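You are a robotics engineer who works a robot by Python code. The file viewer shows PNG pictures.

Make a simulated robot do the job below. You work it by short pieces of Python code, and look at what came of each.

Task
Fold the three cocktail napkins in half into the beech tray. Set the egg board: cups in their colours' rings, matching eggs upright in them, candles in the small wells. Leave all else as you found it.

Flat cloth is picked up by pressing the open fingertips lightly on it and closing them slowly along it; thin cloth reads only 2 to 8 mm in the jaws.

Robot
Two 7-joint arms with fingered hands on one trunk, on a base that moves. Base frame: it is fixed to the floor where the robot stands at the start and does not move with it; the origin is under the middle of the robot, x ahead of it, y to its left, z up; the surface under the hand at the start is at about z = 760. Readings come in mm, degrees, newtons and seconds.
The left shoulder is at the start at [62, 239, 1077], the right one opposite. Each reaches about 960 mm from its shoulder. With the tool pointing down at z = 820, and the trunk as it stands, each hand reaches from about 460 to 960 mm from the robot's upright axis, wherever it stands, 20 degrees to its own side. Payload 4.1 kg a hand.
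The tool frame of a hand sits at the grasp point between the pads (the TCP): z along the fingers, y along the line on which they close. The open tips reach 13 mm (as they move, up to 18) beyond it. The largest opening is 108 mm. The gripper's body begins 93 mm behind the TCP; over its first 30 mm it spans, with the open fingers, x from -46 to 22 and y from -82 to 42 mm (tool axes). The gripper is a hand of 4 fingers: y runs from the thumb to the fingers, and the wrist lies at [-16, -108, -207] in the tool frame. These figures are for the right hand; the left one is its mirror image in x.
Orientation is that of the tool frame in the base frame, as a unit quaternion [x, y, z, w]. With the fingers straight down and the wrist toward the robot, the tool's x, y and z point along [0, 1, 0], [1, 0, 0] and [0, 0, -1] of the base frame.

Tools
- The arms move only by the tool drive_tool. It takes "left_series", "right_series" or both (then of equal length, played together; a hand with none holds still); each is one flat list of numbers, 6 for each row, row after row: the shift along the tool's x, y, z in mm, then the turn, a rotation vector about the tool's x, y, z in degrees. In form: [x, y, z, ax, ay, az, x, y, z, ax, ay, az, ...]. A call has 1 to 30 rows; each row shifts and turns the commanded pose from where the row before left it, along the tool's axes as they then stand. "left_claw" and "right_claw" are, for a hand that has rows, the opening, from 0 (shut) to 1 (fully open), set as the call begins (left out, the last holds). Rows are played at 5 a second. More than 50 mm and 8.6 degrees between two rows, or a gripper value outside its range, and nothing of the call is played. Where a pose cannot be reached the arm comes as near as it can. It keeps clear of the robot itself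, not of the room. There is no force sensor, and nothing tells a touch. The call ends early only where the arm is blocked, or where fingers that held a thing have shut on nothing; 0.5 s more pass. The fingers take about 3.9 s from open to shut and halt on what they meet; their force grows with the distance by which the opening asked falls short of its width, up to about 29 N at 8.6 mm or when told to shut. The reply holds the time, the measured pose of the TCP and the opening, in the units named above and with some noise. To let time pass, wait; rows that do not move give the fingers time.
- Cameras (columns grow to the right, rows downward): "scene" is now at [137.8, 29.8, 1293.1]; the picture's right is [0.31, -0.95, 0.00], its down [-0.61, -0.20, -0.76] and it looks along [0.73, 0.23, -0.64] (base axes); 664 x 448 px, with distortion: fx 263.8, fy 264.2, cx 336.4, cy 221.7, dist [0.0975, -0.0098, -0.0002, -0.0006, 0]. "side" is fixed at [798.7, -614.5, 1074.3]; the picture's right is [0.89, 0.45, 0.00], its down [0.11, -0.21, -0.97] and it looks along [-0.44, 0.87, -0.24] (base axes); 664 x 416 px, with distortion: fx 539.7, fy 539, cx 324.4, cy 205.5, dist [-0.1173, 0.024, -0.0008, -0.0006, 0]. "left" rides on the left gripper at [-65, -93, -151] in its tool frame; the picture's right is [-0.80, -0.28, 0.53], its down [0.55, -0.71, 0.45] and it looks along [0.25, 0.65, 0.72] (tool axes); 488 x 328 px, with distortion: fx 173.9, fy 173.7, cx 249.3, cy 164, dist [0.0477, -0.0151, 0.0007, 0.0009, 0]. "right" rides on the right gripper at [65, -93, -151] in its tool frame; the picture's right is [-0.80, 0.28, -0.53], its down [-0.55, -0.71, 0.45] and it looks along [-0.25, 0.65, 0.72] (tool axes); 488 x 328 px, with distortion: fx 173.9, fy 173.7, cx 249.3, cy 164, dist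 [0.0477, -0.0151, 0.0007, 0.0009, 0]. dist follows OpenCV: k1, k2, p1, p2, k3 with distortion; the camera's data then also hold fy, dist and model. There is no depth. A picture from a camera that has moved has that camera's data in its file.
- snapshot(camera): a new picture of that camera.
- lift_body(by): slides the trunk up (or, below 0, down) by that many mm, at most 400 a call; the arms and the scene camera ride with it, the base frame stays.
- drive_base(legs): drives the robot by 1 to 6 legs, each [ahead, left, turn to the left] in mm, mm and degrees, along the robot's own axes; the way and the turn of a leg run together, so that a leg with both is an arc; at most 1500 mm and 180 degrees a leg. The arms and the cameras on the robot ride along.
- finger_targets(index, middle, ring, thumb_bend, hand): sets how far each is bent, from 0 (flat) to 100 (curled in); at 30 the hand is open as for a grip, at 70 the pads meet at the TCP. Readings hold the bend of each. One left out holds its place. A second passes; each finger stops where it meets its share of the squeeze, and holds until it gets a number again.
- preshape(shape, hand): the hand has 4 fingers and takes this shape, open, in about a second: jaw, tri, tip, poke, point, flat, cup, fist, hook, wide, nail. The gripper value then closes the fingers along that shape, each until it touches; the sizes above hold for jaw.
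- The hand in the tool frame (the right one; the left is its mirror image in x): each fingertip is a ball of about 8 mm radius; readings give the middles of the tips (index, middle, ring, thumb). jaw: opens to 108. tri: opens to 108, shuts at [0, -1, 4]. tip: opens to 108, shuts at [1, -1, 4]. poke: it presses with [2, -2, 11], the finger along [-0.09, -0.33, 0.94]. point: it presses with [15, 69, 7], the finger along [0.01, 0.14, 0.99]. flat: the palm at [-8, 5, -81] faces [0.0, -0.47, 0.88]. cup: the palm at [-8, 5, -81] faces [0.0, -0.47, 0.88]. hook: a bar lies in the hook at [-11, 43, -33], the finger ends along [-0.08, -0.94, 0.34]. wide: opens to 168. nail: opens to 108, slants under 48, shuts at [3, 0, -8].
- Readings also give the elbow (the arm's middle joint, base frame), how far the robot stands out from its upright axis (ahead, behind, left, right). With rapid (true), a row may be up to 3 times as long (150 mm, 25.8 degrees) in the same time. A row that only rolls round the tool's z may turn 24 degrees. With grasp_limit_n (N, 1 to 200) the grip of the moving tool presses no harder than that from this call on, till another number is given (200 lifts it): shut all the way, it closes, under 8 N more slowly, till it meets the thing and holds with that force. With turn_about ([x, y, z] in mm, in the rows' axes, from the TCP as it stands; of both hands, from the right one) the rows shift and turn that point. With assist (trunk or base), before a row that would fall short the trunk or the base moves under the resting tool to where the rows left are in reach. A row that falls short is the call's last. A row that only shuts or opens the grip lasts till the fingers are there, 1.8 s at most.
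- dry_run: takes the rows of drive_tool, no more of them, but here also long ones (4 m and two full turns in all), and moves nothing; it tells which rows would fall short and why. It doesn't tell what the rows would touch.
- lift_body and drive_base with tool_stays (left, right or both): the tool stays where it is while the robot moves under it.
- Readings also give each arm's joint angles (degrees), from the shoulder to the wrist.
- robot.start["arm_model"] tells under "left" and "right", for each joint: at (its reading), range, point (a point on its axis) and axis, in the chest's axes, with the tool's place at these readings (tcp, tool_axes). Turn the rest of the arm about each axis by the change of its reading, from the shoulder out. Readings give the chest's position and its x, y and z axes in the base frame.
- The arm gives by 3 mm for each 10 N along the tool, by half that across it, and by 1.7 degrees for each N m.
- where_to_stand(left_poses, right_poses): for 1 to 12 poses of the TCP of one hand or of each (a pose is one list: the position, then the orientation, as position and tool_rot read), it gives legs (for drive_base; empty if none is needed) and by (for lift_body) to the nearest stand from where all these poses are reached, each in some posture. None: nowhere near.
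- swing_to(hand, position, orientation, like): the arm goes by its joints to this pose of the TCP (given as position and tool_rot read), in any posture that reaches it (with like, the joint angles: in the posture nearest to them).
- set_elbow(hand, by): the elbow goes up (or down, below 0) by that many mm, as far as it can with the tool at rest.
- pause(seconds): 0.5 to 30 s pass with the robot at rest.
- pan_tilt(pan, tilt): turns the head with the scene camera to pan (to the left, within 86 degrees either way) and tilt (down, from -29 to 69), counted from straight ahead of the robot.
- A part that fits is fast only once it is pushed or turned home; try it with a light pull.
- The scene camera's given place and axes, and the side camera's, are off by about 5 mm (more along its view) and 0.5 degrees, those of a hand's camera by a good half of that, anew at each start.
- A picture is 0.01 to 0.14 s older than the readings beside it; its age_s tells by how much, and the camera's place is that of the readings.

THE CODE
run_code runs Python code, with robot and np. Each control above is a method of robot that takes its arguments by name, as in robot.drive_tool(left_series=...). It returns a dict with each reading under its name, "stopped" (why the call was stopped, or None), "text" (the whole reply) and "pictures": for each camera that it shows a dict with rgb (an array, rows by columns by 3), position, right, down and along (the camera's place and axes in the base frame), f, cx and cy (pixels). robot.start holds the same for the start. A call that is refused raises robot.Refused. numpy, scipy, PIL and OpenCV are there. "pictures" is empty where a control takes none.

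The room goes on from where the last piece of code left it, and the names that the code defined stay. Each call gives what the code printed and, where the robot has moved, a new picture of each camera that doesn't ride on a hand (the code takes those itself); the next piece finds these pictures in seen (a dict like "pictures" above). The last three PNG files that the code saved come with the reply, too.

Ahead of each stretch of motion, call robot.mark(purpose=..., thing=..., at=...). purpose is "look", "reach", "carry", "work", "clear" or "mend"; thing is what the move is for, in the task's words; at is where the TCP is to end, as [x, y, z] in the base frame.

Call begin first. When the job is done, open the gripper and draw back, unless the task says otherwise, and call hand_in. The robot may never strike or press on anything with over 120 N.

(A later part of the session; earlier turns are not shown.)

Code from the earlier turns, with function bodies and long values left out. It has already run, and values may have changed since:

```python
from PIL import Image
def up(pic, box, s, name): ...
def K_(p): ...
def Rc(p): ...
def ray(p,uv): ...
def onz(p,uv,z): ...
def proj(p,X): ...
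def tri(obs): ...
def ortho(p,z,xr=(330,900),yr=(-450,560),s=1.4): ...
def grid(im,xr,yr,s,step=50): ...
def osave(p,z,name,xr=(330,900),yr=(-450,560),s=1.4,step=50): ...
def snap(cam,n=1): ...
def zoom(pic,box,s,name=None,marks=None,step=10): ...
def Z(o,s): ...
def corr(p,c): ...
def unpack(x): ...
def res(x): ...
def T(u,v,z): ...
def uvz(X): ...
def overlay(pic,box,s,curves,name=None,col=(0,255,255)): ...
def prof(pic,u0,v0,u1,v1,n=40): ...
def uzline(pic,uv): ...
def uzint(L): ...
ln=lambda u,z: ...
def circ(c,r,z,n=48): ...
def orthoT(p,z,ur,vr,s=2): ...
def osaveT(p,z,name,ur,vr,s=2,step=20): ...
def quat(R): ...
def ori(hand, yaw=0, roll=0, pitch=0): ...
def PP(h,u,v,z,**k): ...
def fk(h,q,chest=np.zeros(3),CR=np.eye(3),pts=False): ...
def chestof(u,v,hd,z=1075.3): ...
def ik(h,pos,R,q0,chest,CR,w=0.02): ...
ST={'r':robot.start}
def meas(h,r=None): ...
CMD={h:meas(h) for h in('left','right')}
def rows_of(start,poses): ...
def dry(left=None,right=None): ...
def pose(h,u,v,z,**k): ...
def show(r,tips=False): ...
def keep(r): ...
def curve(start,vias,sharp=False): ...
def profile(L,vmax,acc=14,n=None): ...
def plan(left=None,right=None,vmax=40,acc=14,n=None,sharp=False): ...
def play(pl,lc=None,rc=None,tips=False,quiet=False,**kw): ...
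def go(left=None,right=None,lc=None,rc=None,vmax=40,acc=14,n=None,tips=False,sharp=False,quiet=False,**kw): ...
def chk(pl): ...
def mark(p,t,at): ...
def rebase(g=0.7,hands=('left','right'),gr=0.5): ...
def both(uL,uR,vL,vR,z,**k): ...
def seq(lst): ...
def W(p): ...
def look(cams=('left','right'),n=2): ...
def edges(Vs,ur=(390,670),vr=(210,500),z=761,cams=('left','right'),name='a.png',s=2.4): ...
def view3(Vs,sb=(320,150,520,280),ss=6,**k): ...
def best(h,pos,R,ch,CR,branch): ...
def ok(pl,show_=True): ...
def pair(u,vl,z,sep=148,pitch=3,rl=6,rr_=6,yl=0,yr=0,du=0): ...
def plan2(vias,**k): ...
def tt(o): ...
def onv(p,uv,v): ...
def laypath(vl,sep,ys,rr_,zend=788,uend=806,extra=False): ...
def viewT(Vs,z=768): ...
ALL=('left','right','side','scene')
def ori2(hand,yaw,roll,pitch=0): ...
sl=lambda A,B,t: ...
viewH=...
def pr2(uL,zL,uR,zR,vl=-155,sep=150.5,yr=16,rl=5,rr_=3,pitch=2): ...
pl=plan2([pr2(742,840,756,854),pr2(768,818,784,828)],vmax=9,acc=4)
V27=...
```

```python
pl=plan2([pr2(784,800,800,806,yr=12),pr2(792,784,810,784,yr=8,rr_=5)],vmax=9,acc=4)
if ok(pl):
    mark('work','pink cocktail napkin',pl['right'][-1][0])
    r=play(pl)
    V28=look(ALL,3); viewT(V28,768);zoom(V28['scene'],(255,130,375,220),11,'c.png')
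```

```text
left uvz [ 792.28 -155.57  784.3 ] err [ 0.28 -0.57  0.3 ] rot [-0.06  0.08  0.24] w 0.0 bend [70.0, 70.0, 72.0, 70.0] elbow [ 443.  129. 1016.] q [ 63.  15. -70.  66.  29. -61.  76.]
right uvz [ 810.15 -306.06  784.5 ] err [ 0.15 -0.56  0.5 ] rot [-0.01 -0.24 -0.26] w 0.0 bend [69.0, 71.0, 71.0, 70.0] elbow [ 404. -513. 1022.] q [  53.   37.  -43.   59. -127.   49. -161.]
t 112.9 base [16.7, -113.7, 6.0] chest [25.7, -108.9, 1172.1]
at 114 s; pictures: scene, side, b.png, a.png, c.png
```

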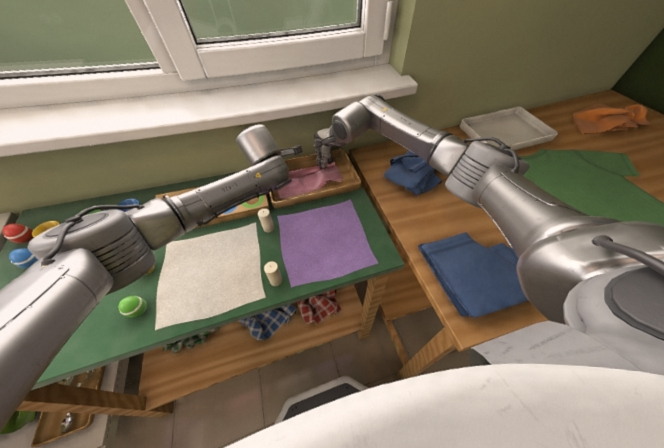

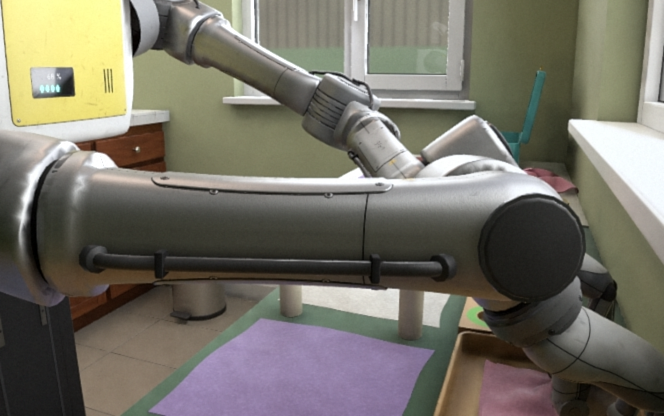

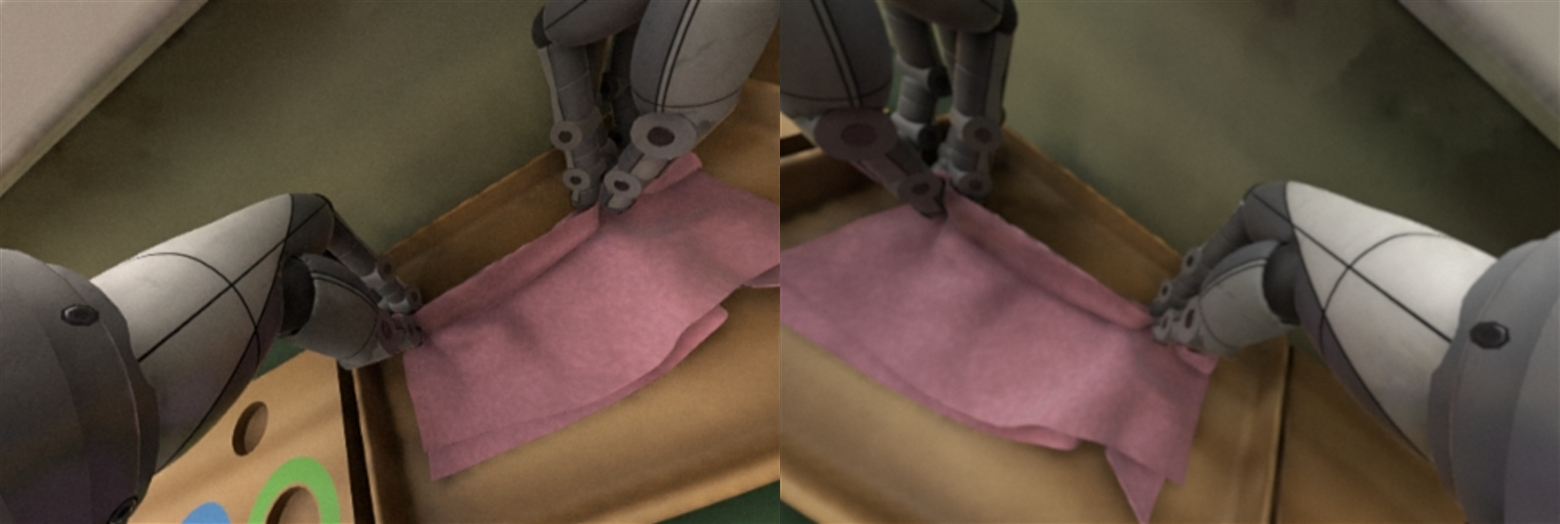

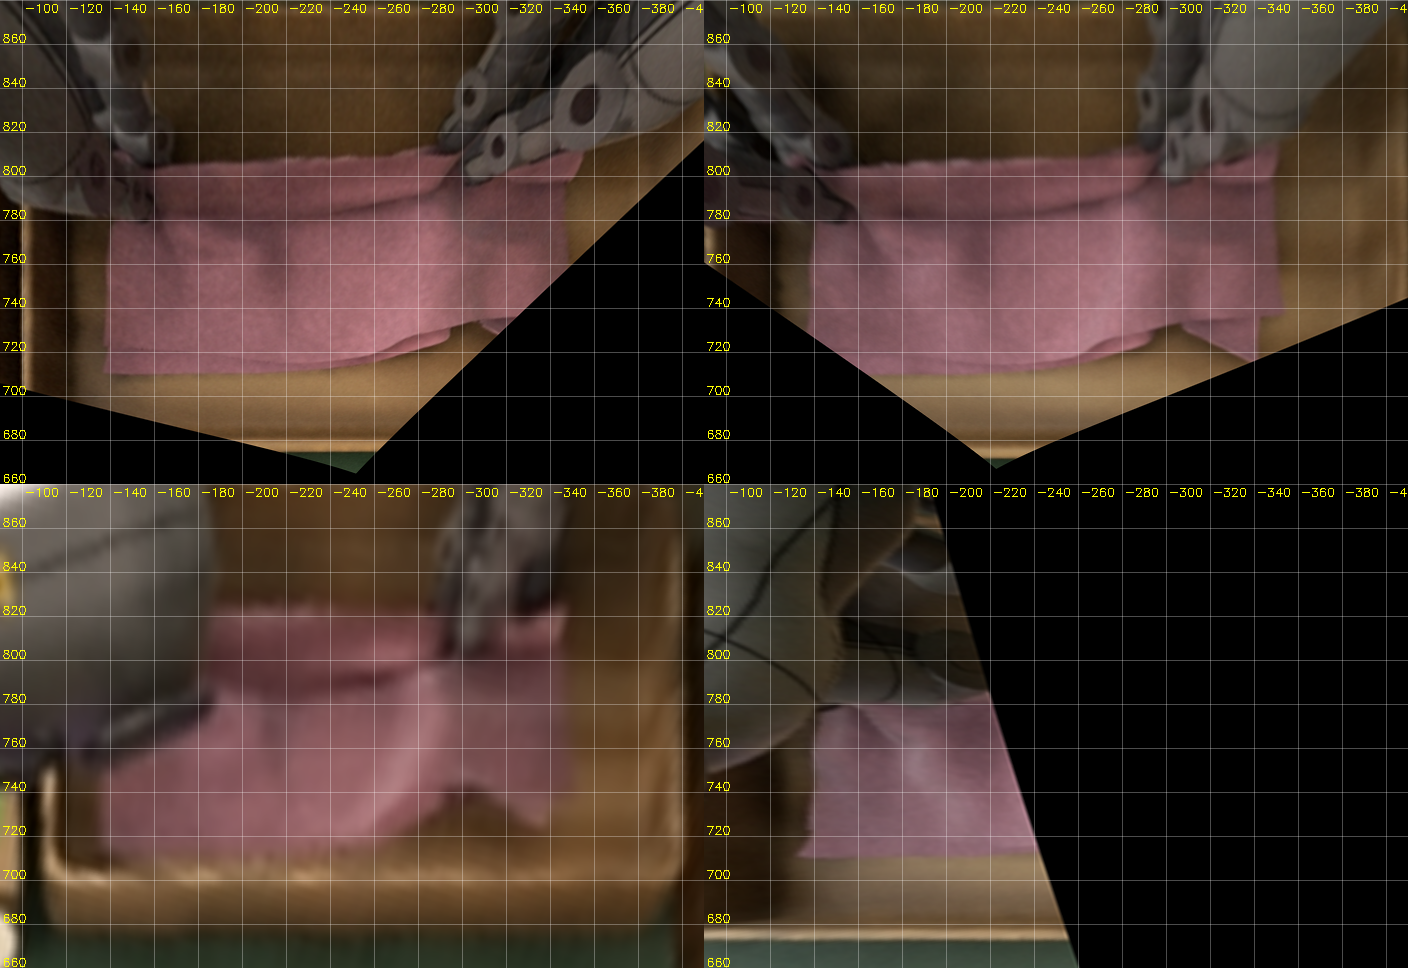

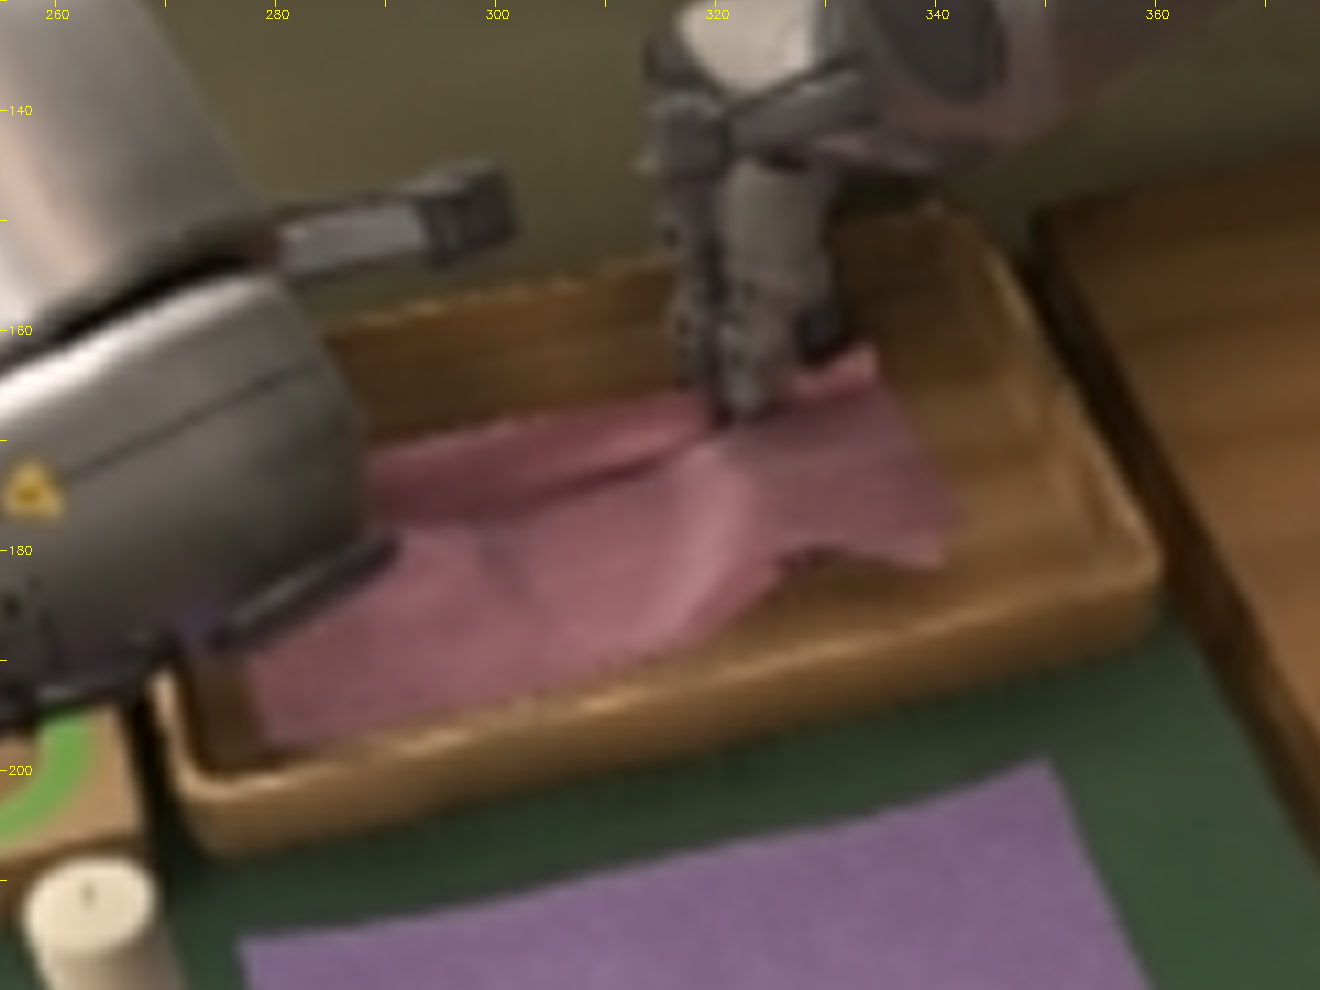

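```python
mark('clear','pink cocktail napkin',T(819,-305,806))
r=play({'left':[CMD['left']],'right':[CMD['right']]},lc=0.2,rc=0.18,tips=True)
pl=plan2([pr2(806,786,816,787,yr=8,rr_=5),pr2(820,794,820,796,yr=7,rr_=5),pr2(816,812,816,812,yr=6,rr_=5)],vmax=9,acc=4)
if ok(pl):
    r=play(pl)
    V29=look(ALL,3); viewT(V29,768);zoom(V29['scene'],(255,130,375,220),11,'c.png')
```

```text
left uvz [ 792.28 -155.57  784.1 ] err [ 0.28 -0.57  0.1 ] rot [-0.06  0.08  0.24] w 21.2 bend [62.0, 62.0, 62.0, 62.0] elbow [ 443.  129. 1016.] q [ 63.  15. -70.  66.  29. -61.  76.]
   tips [[-9.2, 19.0, 3.4], [9.4, 19.3, 5.1], [28.2, 18.4, -0.4], [1.1, -18.5, 2.9]] 
   -> [[811.4, -164.9, 782.2], [811.7, -146.5, 778.8], [810.5, -127.3, 782.6], [773.9, -154.9, 780.5]]
right uvz [ 810.22 -306.27  784.2 ] err [ 0.22 -0.77  0.2 ] rot [-0.09 -0.16 -0.25] w 18.0 bend [63.0, 63.0, 63.0, 63.0] elbow [ 404. -512. 1022.] q [  53.   37.  -43.   58. -127.   49. -161.]
   tips [[7.6, 16.9, 4.7], [-9.5, 17.2, 4.0], [-27.0, 18.1, 1.7], [-0.8, -18.0, 2.2]] 
   -> [[826.1, -296.1, 780.8], [828.6, -313.0, 780.0], [831.8, -330.4, 780.9], [792.6, -309.2, 781.3]]
t 115.2 base [16.7, -113.7, 6.0] chest [25.8, -108.9, 1172.1]
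left uvz [ 816.55 -155.2   812.  ] err [ 0.55 -0.2   0.  ] rot [-0.06  0.09  0.32] w 21.2 bend [62.0, 62.0, 62.0, 62.0] elbow [ 454.  118. 1039.] q [ 67.  14. -70.  62.  33. -60.  73.]
right uvz [ 816.65 -306.34  812.1 ] err [ 0.65 -0.84  0.1 ] rot [ 0.25 -0.06 -0.29] w 18.0 bend [63.0, 62.0, 63.0, 63.0] elbow [ 410. -515. 1036.] q [  56.   38.  -43.   60. -127.   52. -158.]
t 117.1 base [16.7, -113.7, 6.0] chest [25.8, -108.9, 1171.2]
at 117 s; pictures: scene, side, b.png, a.png, c.png
```

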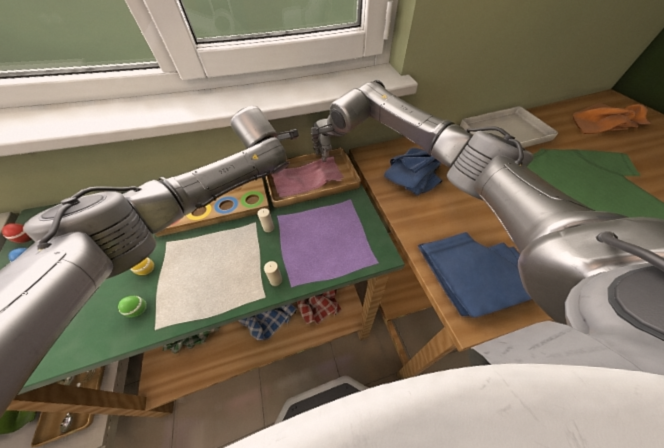

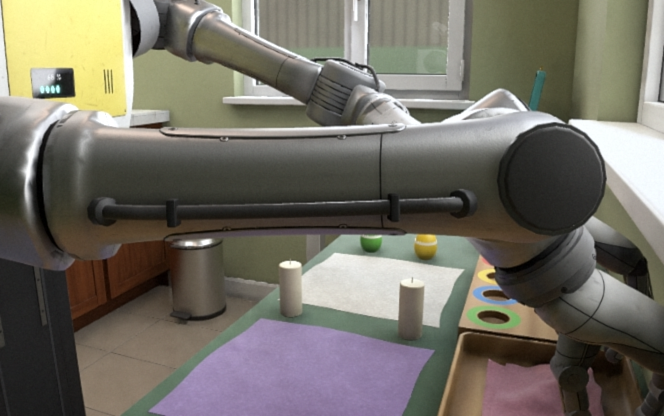

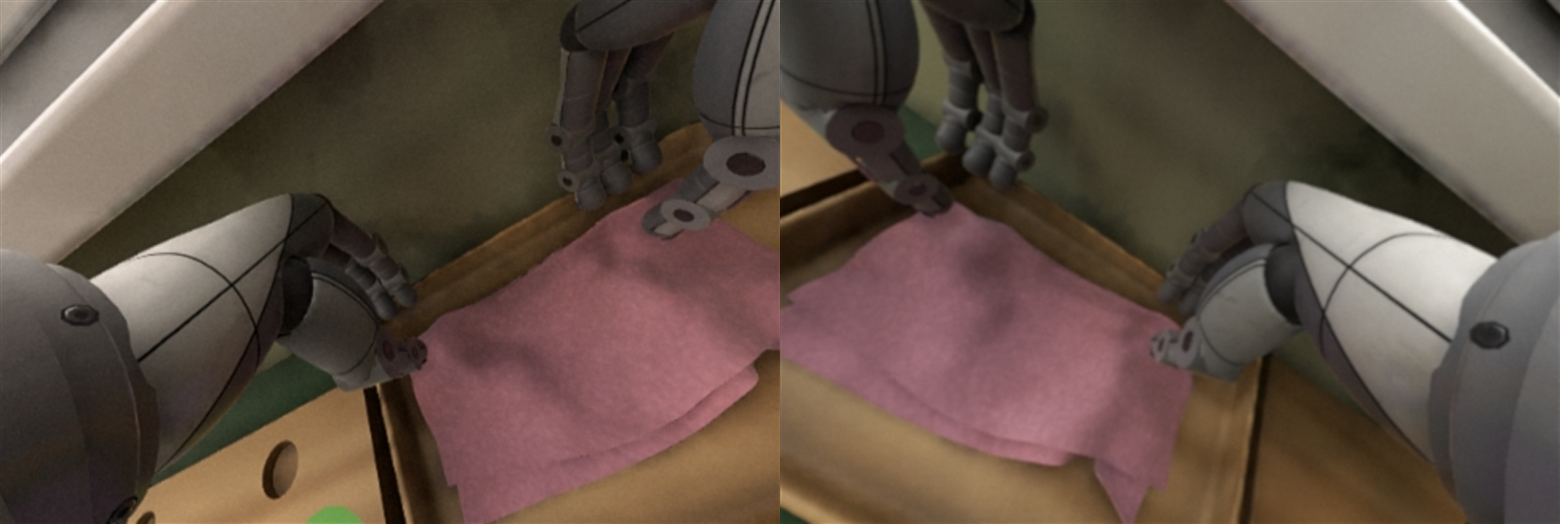

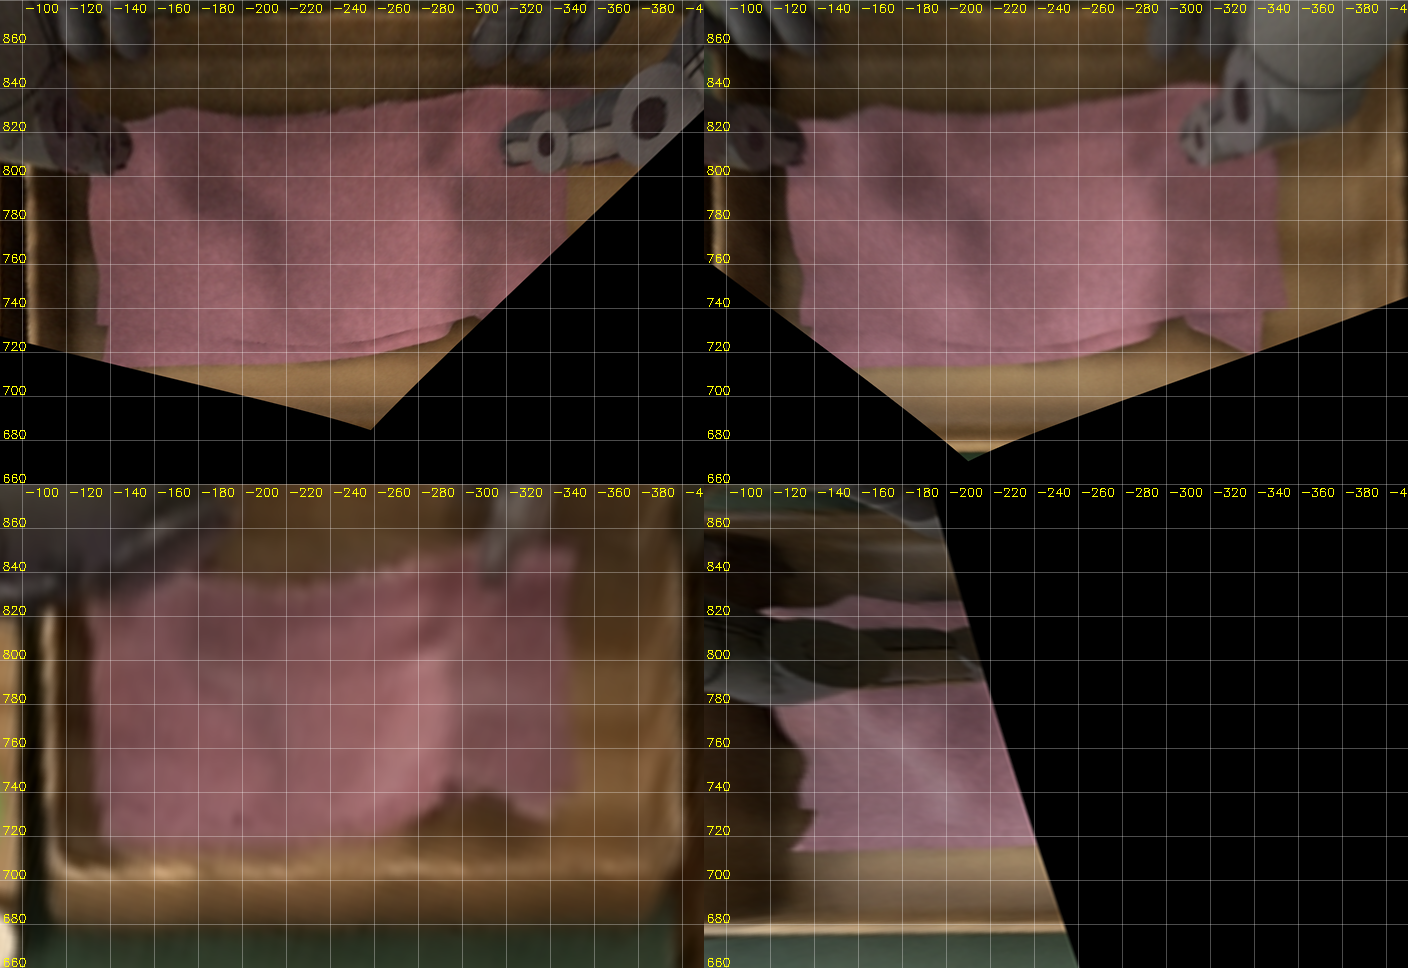

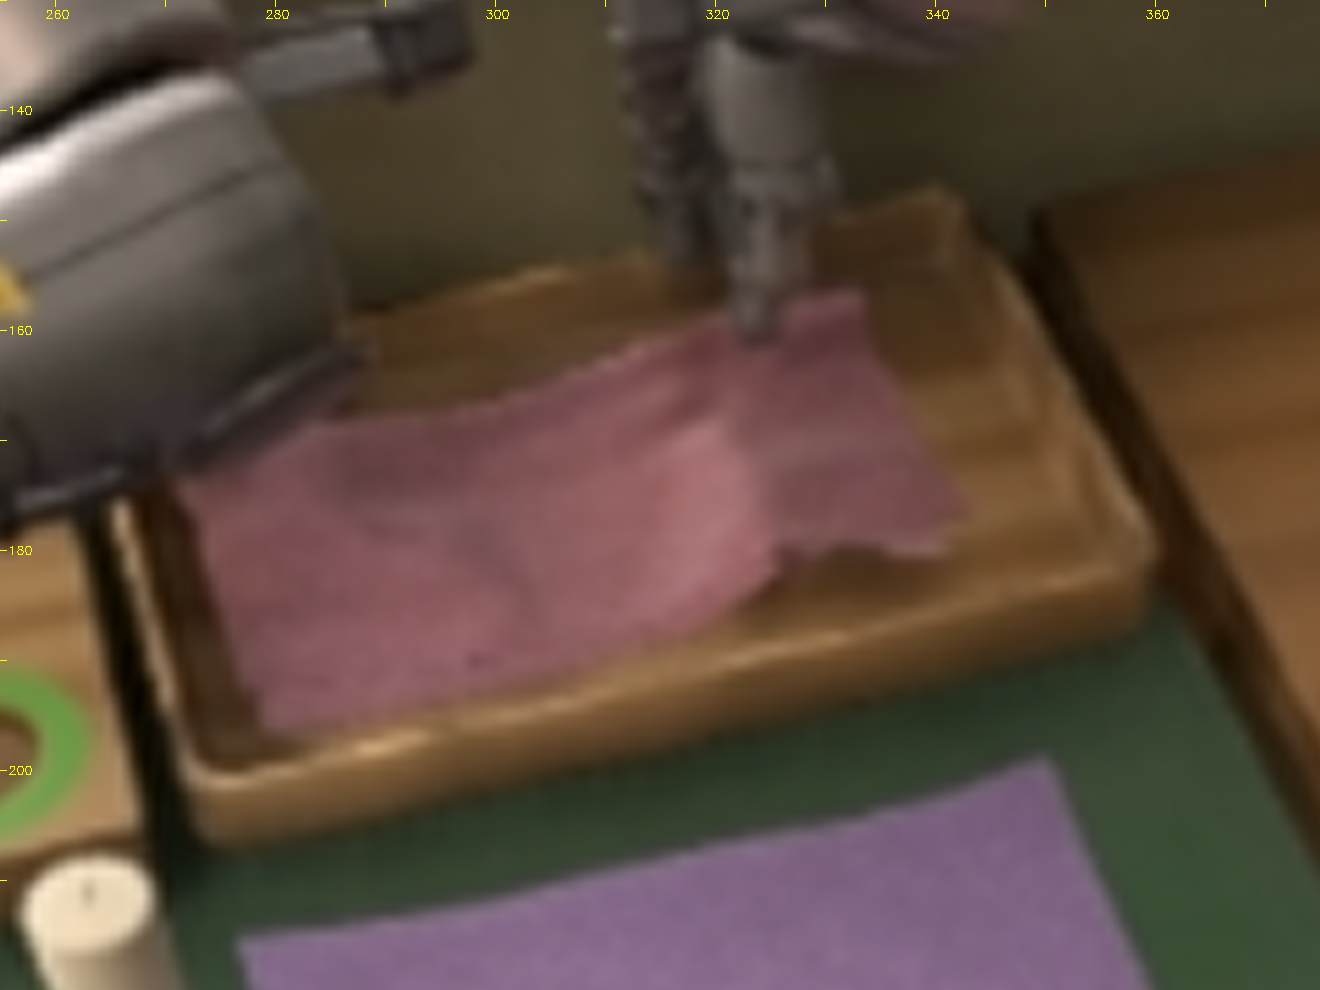

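```python
def thumb_at(h,u,v,z,w,**k):
    R=ori(h,**k); sg=1 if h=='right' else -1
    off=np.array([sg*(1-8*w/108),-(w/2+7.7),3.0]); return (T(u,v,z)-R@off,R)
k=dict(yaw=16,roll=0,pitch=5)
pl=plan([pose('left',790,-158,818,roll=5,pitch=2),pose('left',745,-162,815,roll=5,pitch=2)],[pose('right',790,-316,818,roll=3,yaw=10,pitch=3),thumb_at('right',729,-334,796,40,**k),thumb_at('right',729,-334,783,40,**k)],vmax=14,acc=4)
pl2={'right':[thumb_at('right',729,-360,775,40,**k)]}
print(uvz(pl['right'][-1][0]))
if ok({'left':pl['left']+[pl['left'][-1]],'right':pl['right']+pl2['right']}):
    mark('work','pink cocktail napkin',pl['right'][-1][0])
    play({h:pl[h][:4] for h in pl},quiet=True)
    r=play({h:pl[h][4:] for h in pl},lc=0.37,rc=0.37,tips=True)
    V30=look(ALL,3); viewT(V30,768);zoom(V30['right'],(130,150,300,290),8,'c.png')
```

```text
[ 754.73 -324.58  788.4 ]
left uvz [ 745.26 -161.89  815.1 ] err [0.26 0.11 0.1 ] rot [-0.06  0.09  0.32] w 37.6 bend [55.0, 55.0, 55.0, 56.0] elbow [ 442.  161. 1017.] q [ 62.  19. -70.  81.  27. -71.  81.]
   tips [[-9.0, 28.5, 4.5], [8.6, 26.6, 5.6], [28.1, 28.0, 0.6], [2.5, -27.8, 2.2]] 
   -> [[773.9, -171.0, 812.4], [772.0, -153.6, 809.7], [773.1, -133.7, 813.0], [717.5, -159.8, 811.8]]
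right uvz [ 754.88 -324.89  788.7 ] err [ 0.14 -0.31  0.3 ] rot [-0.12 -0.12 -0.31] w 36.8 bend [55.0, 55.0, 55.0, 56.0] elbow [ 365. -568. 1018.] q [  47.   46.  -44.   76. -129.   49. -161.]
   tips [[8.1, 28.2, 4.8], [-10.3, 28.3, 4.8], [-27.6, 27.5, 0.7], [-2.3, -28.4, 2.8]] 
   -> [[780.1, -309.4, 786.4], [785.2, -327.1, 786.5], [788.8, -344.0, 790.5], [728.5, -334.7, 783.4]]
t 120.0 base [16.7, -113.7, 6.0] chest [25.4, -109.1, 1170.5]
at 120 s; pictures: scene, side, b.png, a.png, c.png
```

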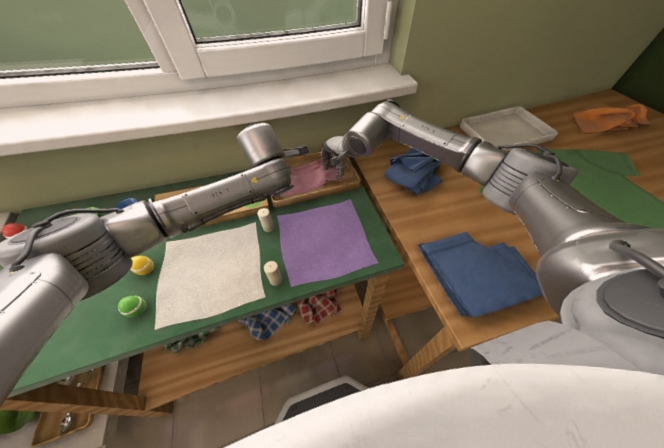

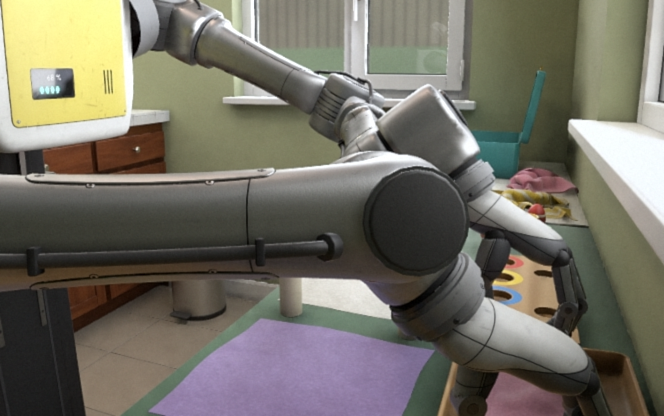

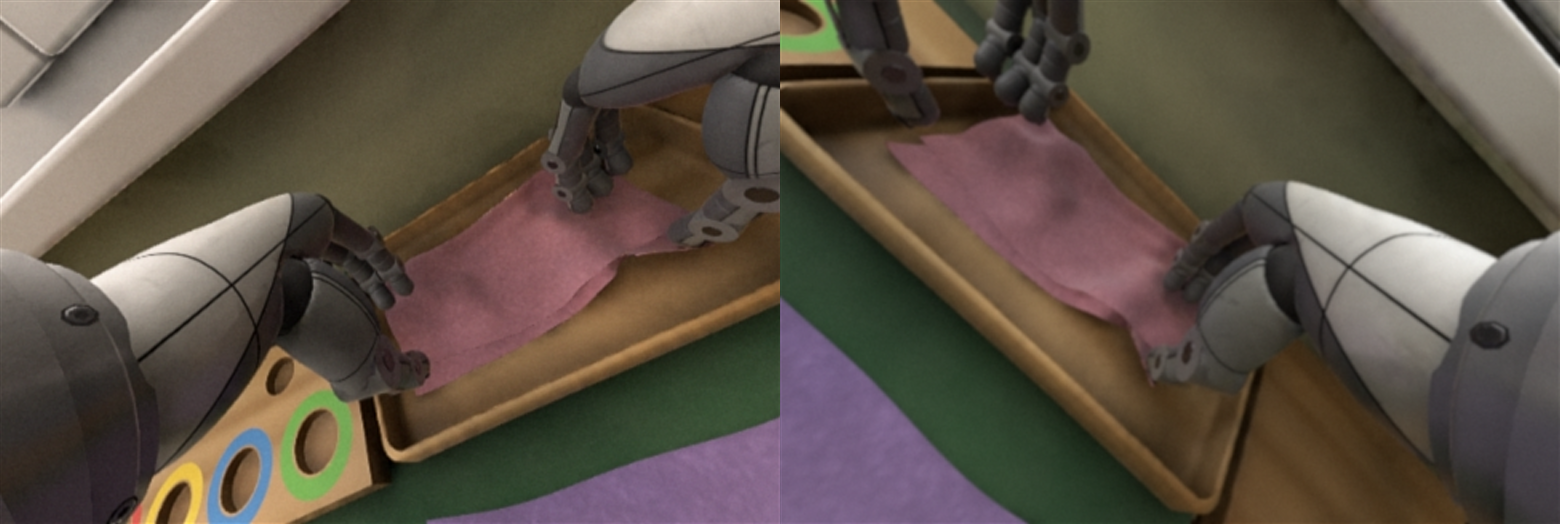

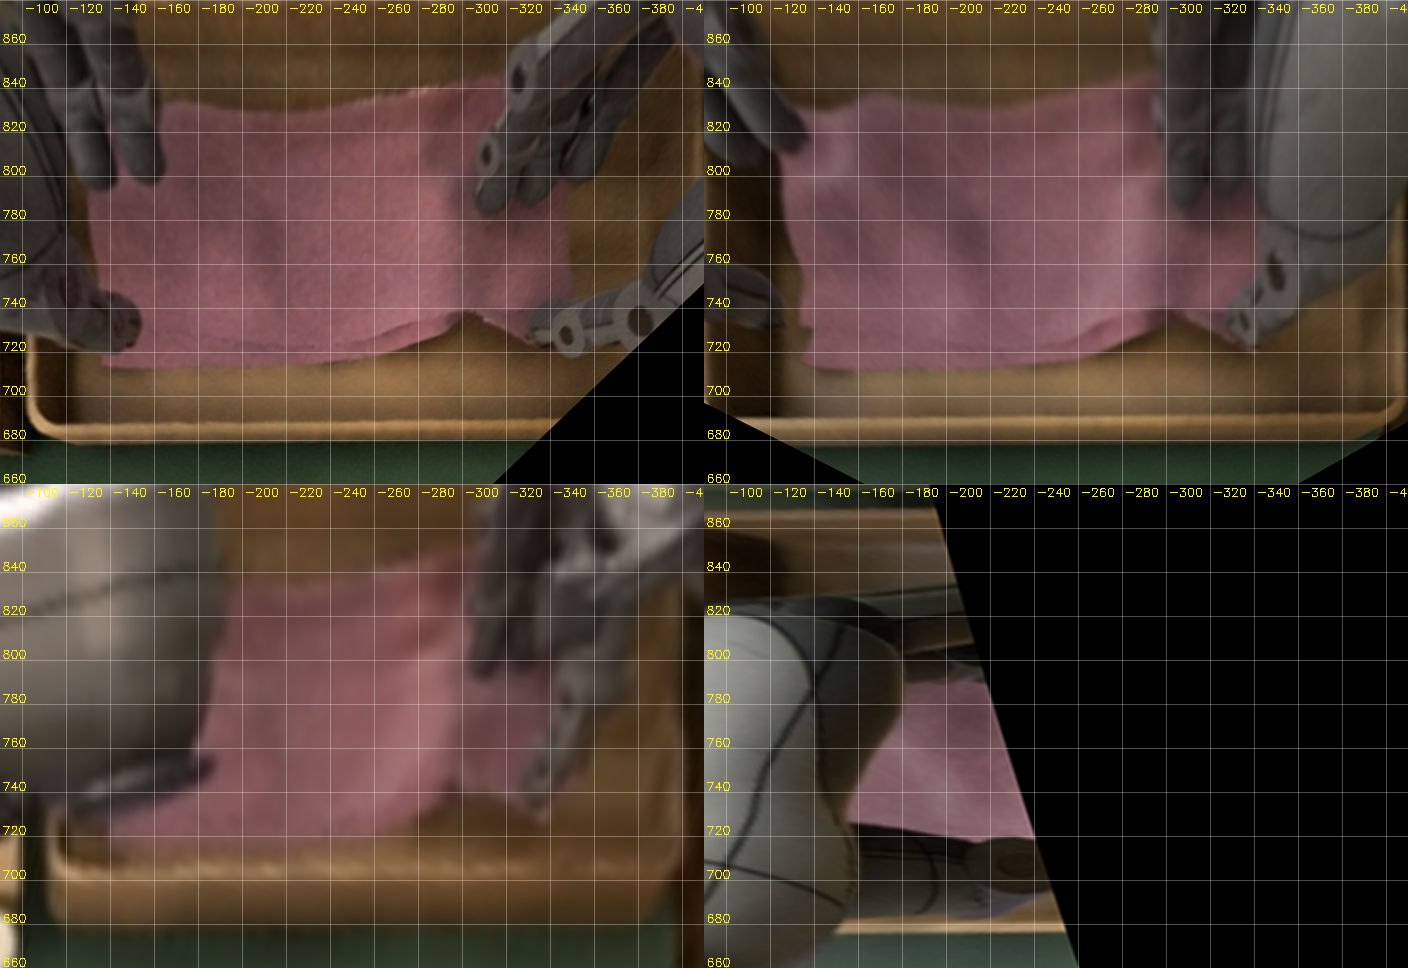

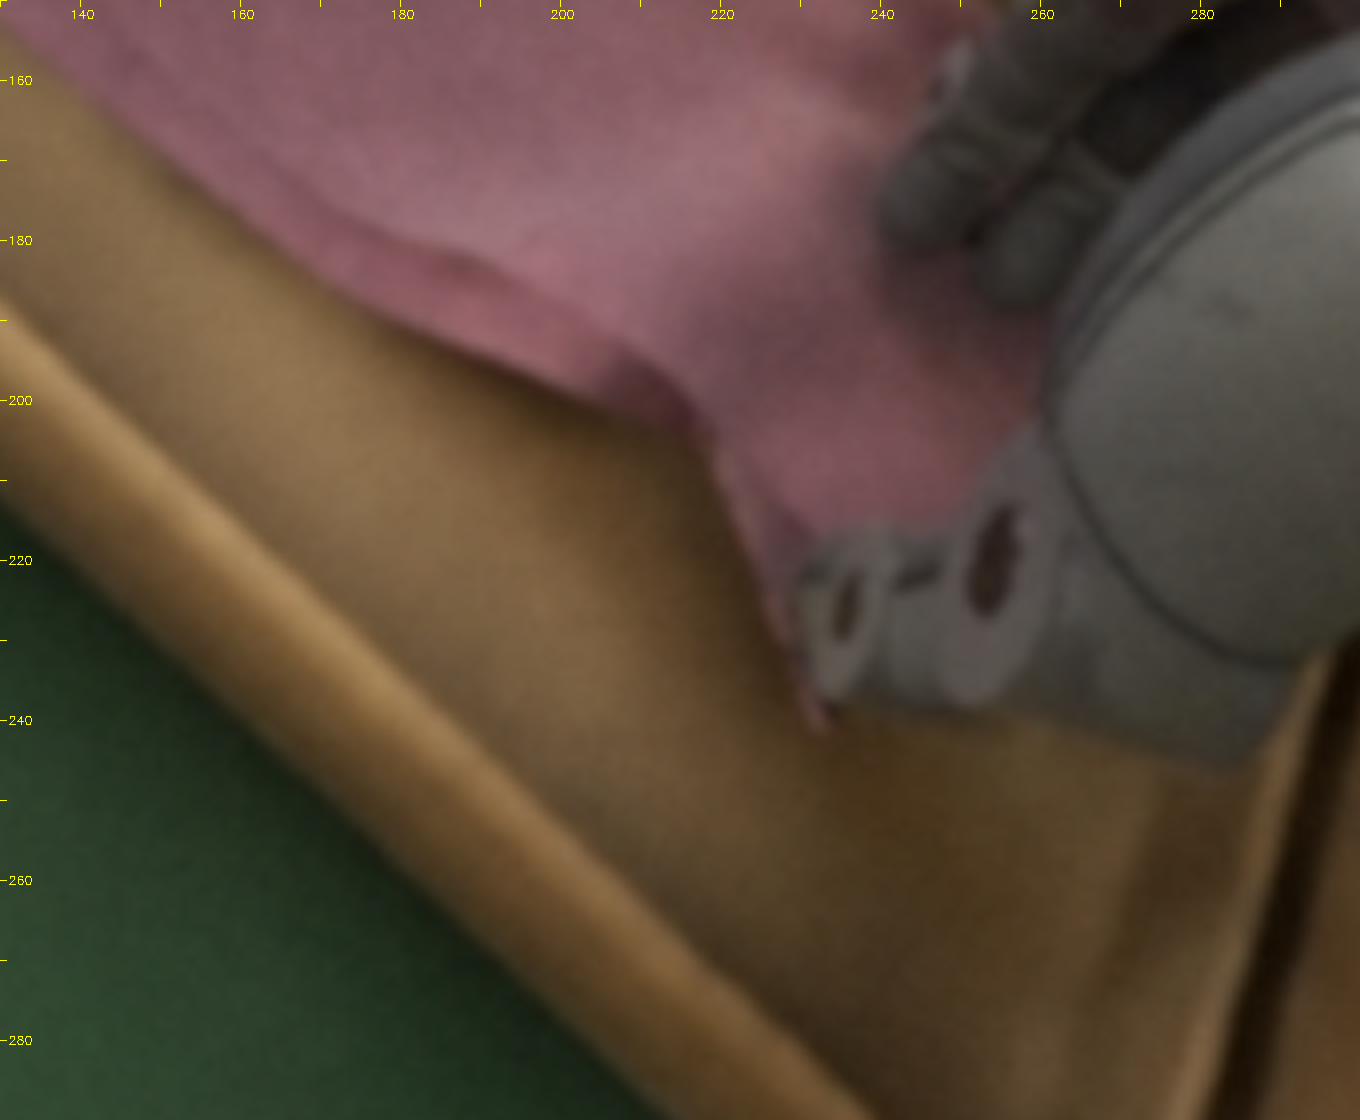

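```python
Vs=look(('left','right','scene','side'),3); viewT(Vs); show(ST['r'],True)
```

```text
left uvz [ 745.26 -161.89  815.1 ] err [0.26 0.11 0.1 ] rot [-0.06  0.09  0.32] w 37.6 bend [55.0, 55.0, 55.0, 56.0] elbow [ 442.  161. 1017.] q [ 62.  19. -70.  81.  27. -71.  81.]
   tips [[-9.0, 28.5, 4.5], [8.6, 26.6, 5.6], [28.1, 28.0, 0.6], [2.5, -27.8, 2.2]] 
   -> [[773.9, -171.0, 812.4], [772.0, -153.6, 809.7], [773.1, -133.7, 813.0], [717.5, -159.8, 811.8]]
right uvz [ 754.88 -324.89  788.7 ] err [ 0.14 -0.31  0.3 ] rot [-0.12 -0.12 -0.31] w 36.8 bend [55.0, 55.0, 55.0, 56.0] elbow [ 365. -568. 1018.] q [  47.   46.  -44.   76. -129.   49. -161.]
   tips [[8.1, 28.2, 4.8], [-10.3, 28.3, 4.8], [-27.6, 27.5, 0.7], [-2.3, -28.4, 2.8]] 
   -> [[780.1, -309.4, 786.4], [785.2, -327.1, 786.5], [788.8, -344.0, 790.5], [728.5, -334.7, 783.4]]
t 120.0 base [16.7, -113.7, 6.0] chest [25.4, -109.1, 1170.5]
at 120 s; pictures: b.png, c.png, a.png
```

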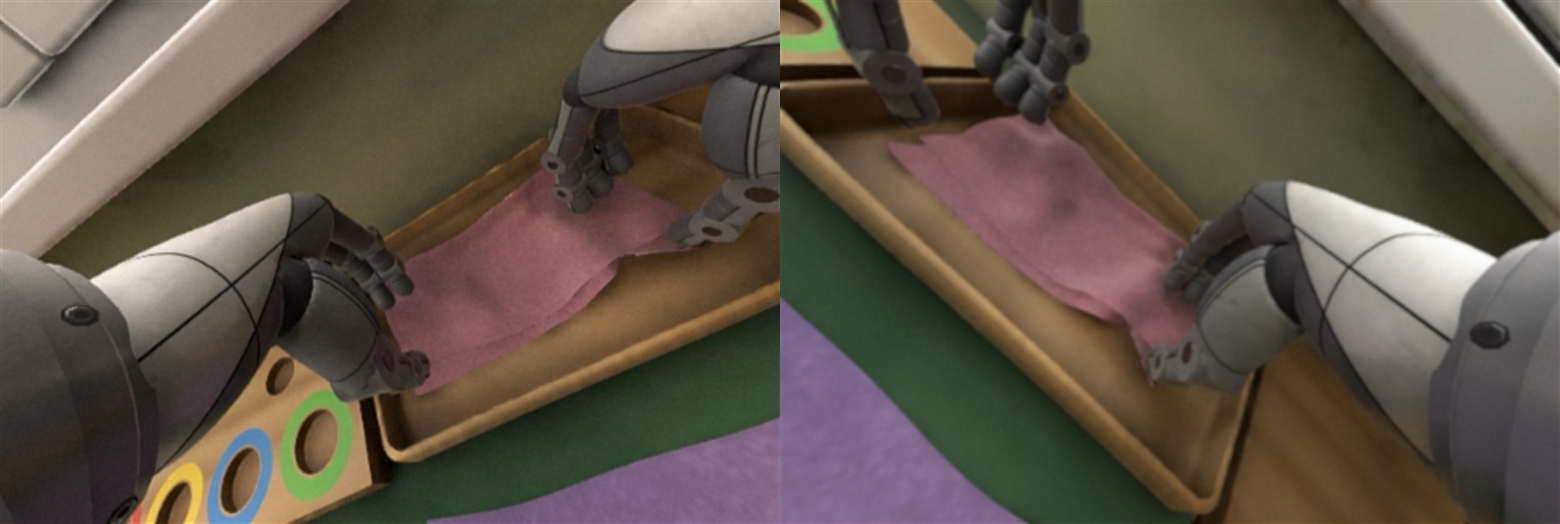

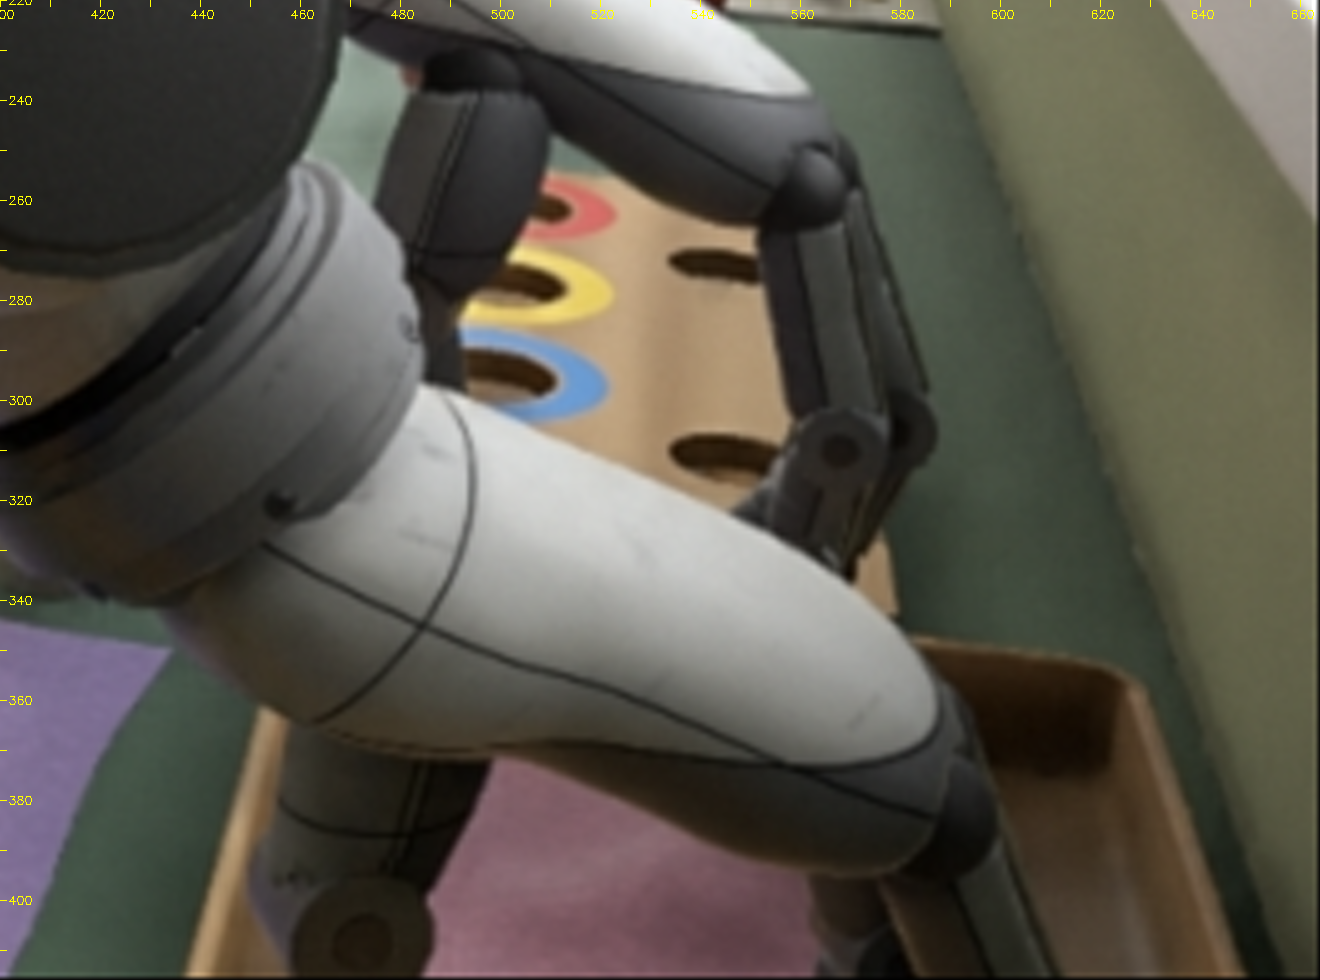

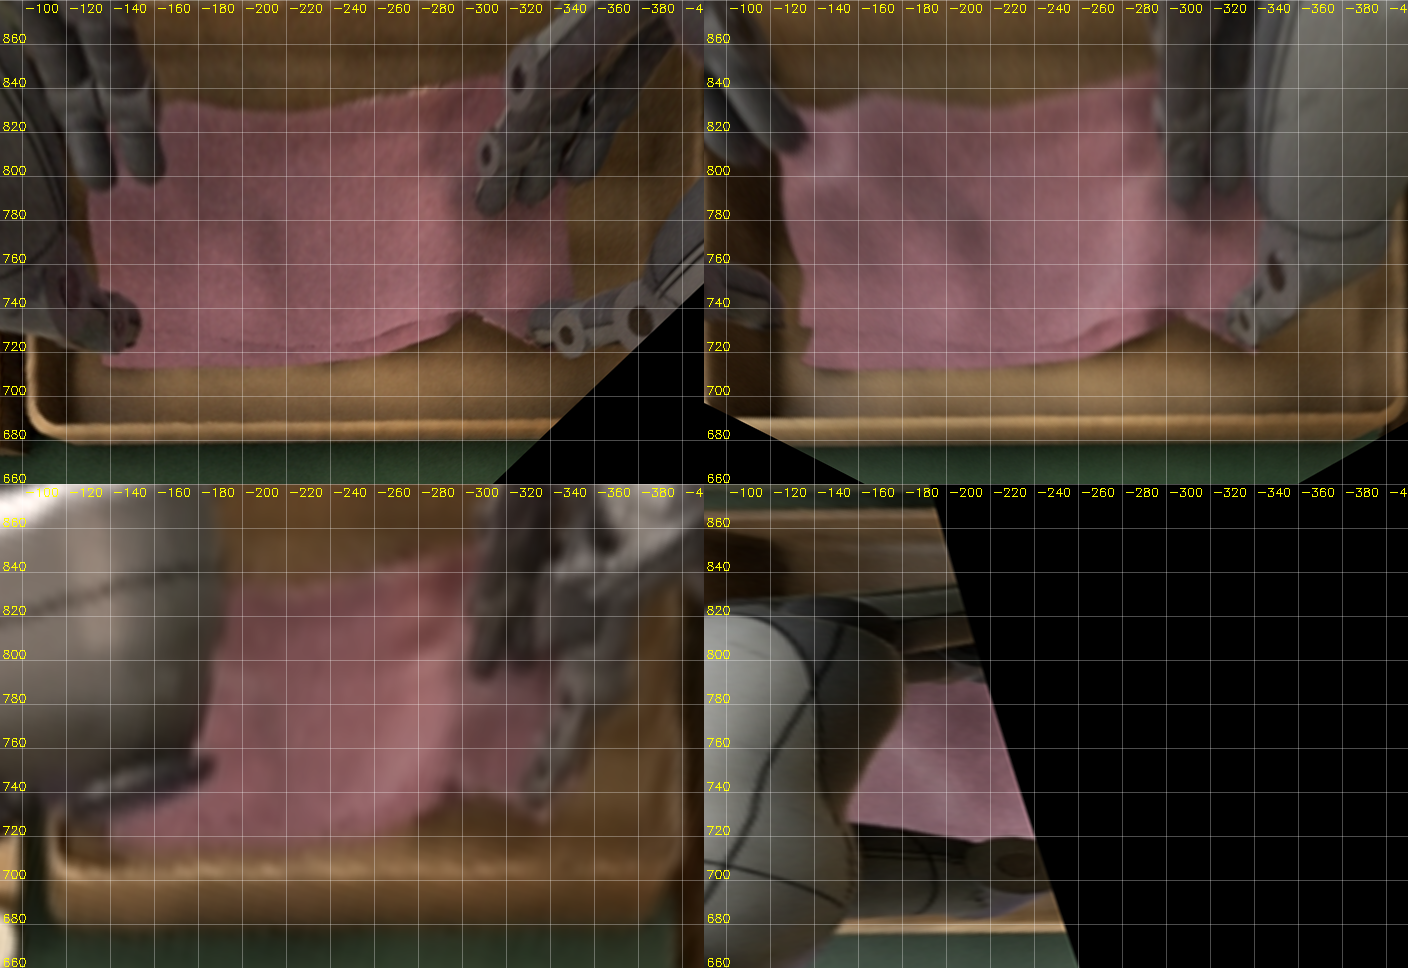

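```python
tg=thumb_at('right',729,-334,774.6,37,yaw=16,roll=0,pitch=5)
mark('work','pink napkin: smooth out the wave',tg[0])
r=go(right=[tg],n=3,tips=True)
Vs=look(('left','right','scene','side'),2); viewT(Vs)
```

```text
left uvz [ 745.41 -162.41  815.  ] err [ 0.41 -0.41  0.  ] rot [-0.06  0.08  0.24] w 37.6 bend [55.0, 55.0, 55.0, 56.0] elbow [ 442.  160. 1017.] q [ 62.  19. -70.  81.  27. -71.  81.]
   tips [[-9.0, 28.5, 4.5], [8.6, 26.6, 5.6], [28.1, 28.0, 0.6], [2.5, -27.8, 2.2]] 
   -> [[774.1, -171.6, 812.3], [772.1, -154.1, 809.6], [773.3, -134.3, 812.9], [717.7, -160.3, 811.7]]
right uvz [ 753.91 -325.49  780.8 ] err [ 0.55 -0.28  0.93] rot [-0.11 -0.29 -0.31] w 37.2 bend [55.0, 55.0, 55.0, 56.0] elbow [ 364. -568. 1015.] q [  47.   46.  -45.   76. -129.   48. -161.]
   tips [[8.1, 28.2, 4.8], [-10.3, 28.3, 4.8], [-27.6, 27.5, 0.7], [-2.3, -28.4, 2.8]] 
   -> [[779.2, -310.0, 778.6], [784.2, -327.7, 778.6], [787.8, -344.6, 782.7], [727.6, -335.3, 775.4]]
t 120.7 base [16.7, -113.7, 6.0] chest [25.4, -109.1, 1170.5]
at 121 s; pictures: scene, side, b.png, c.png, a.png
```

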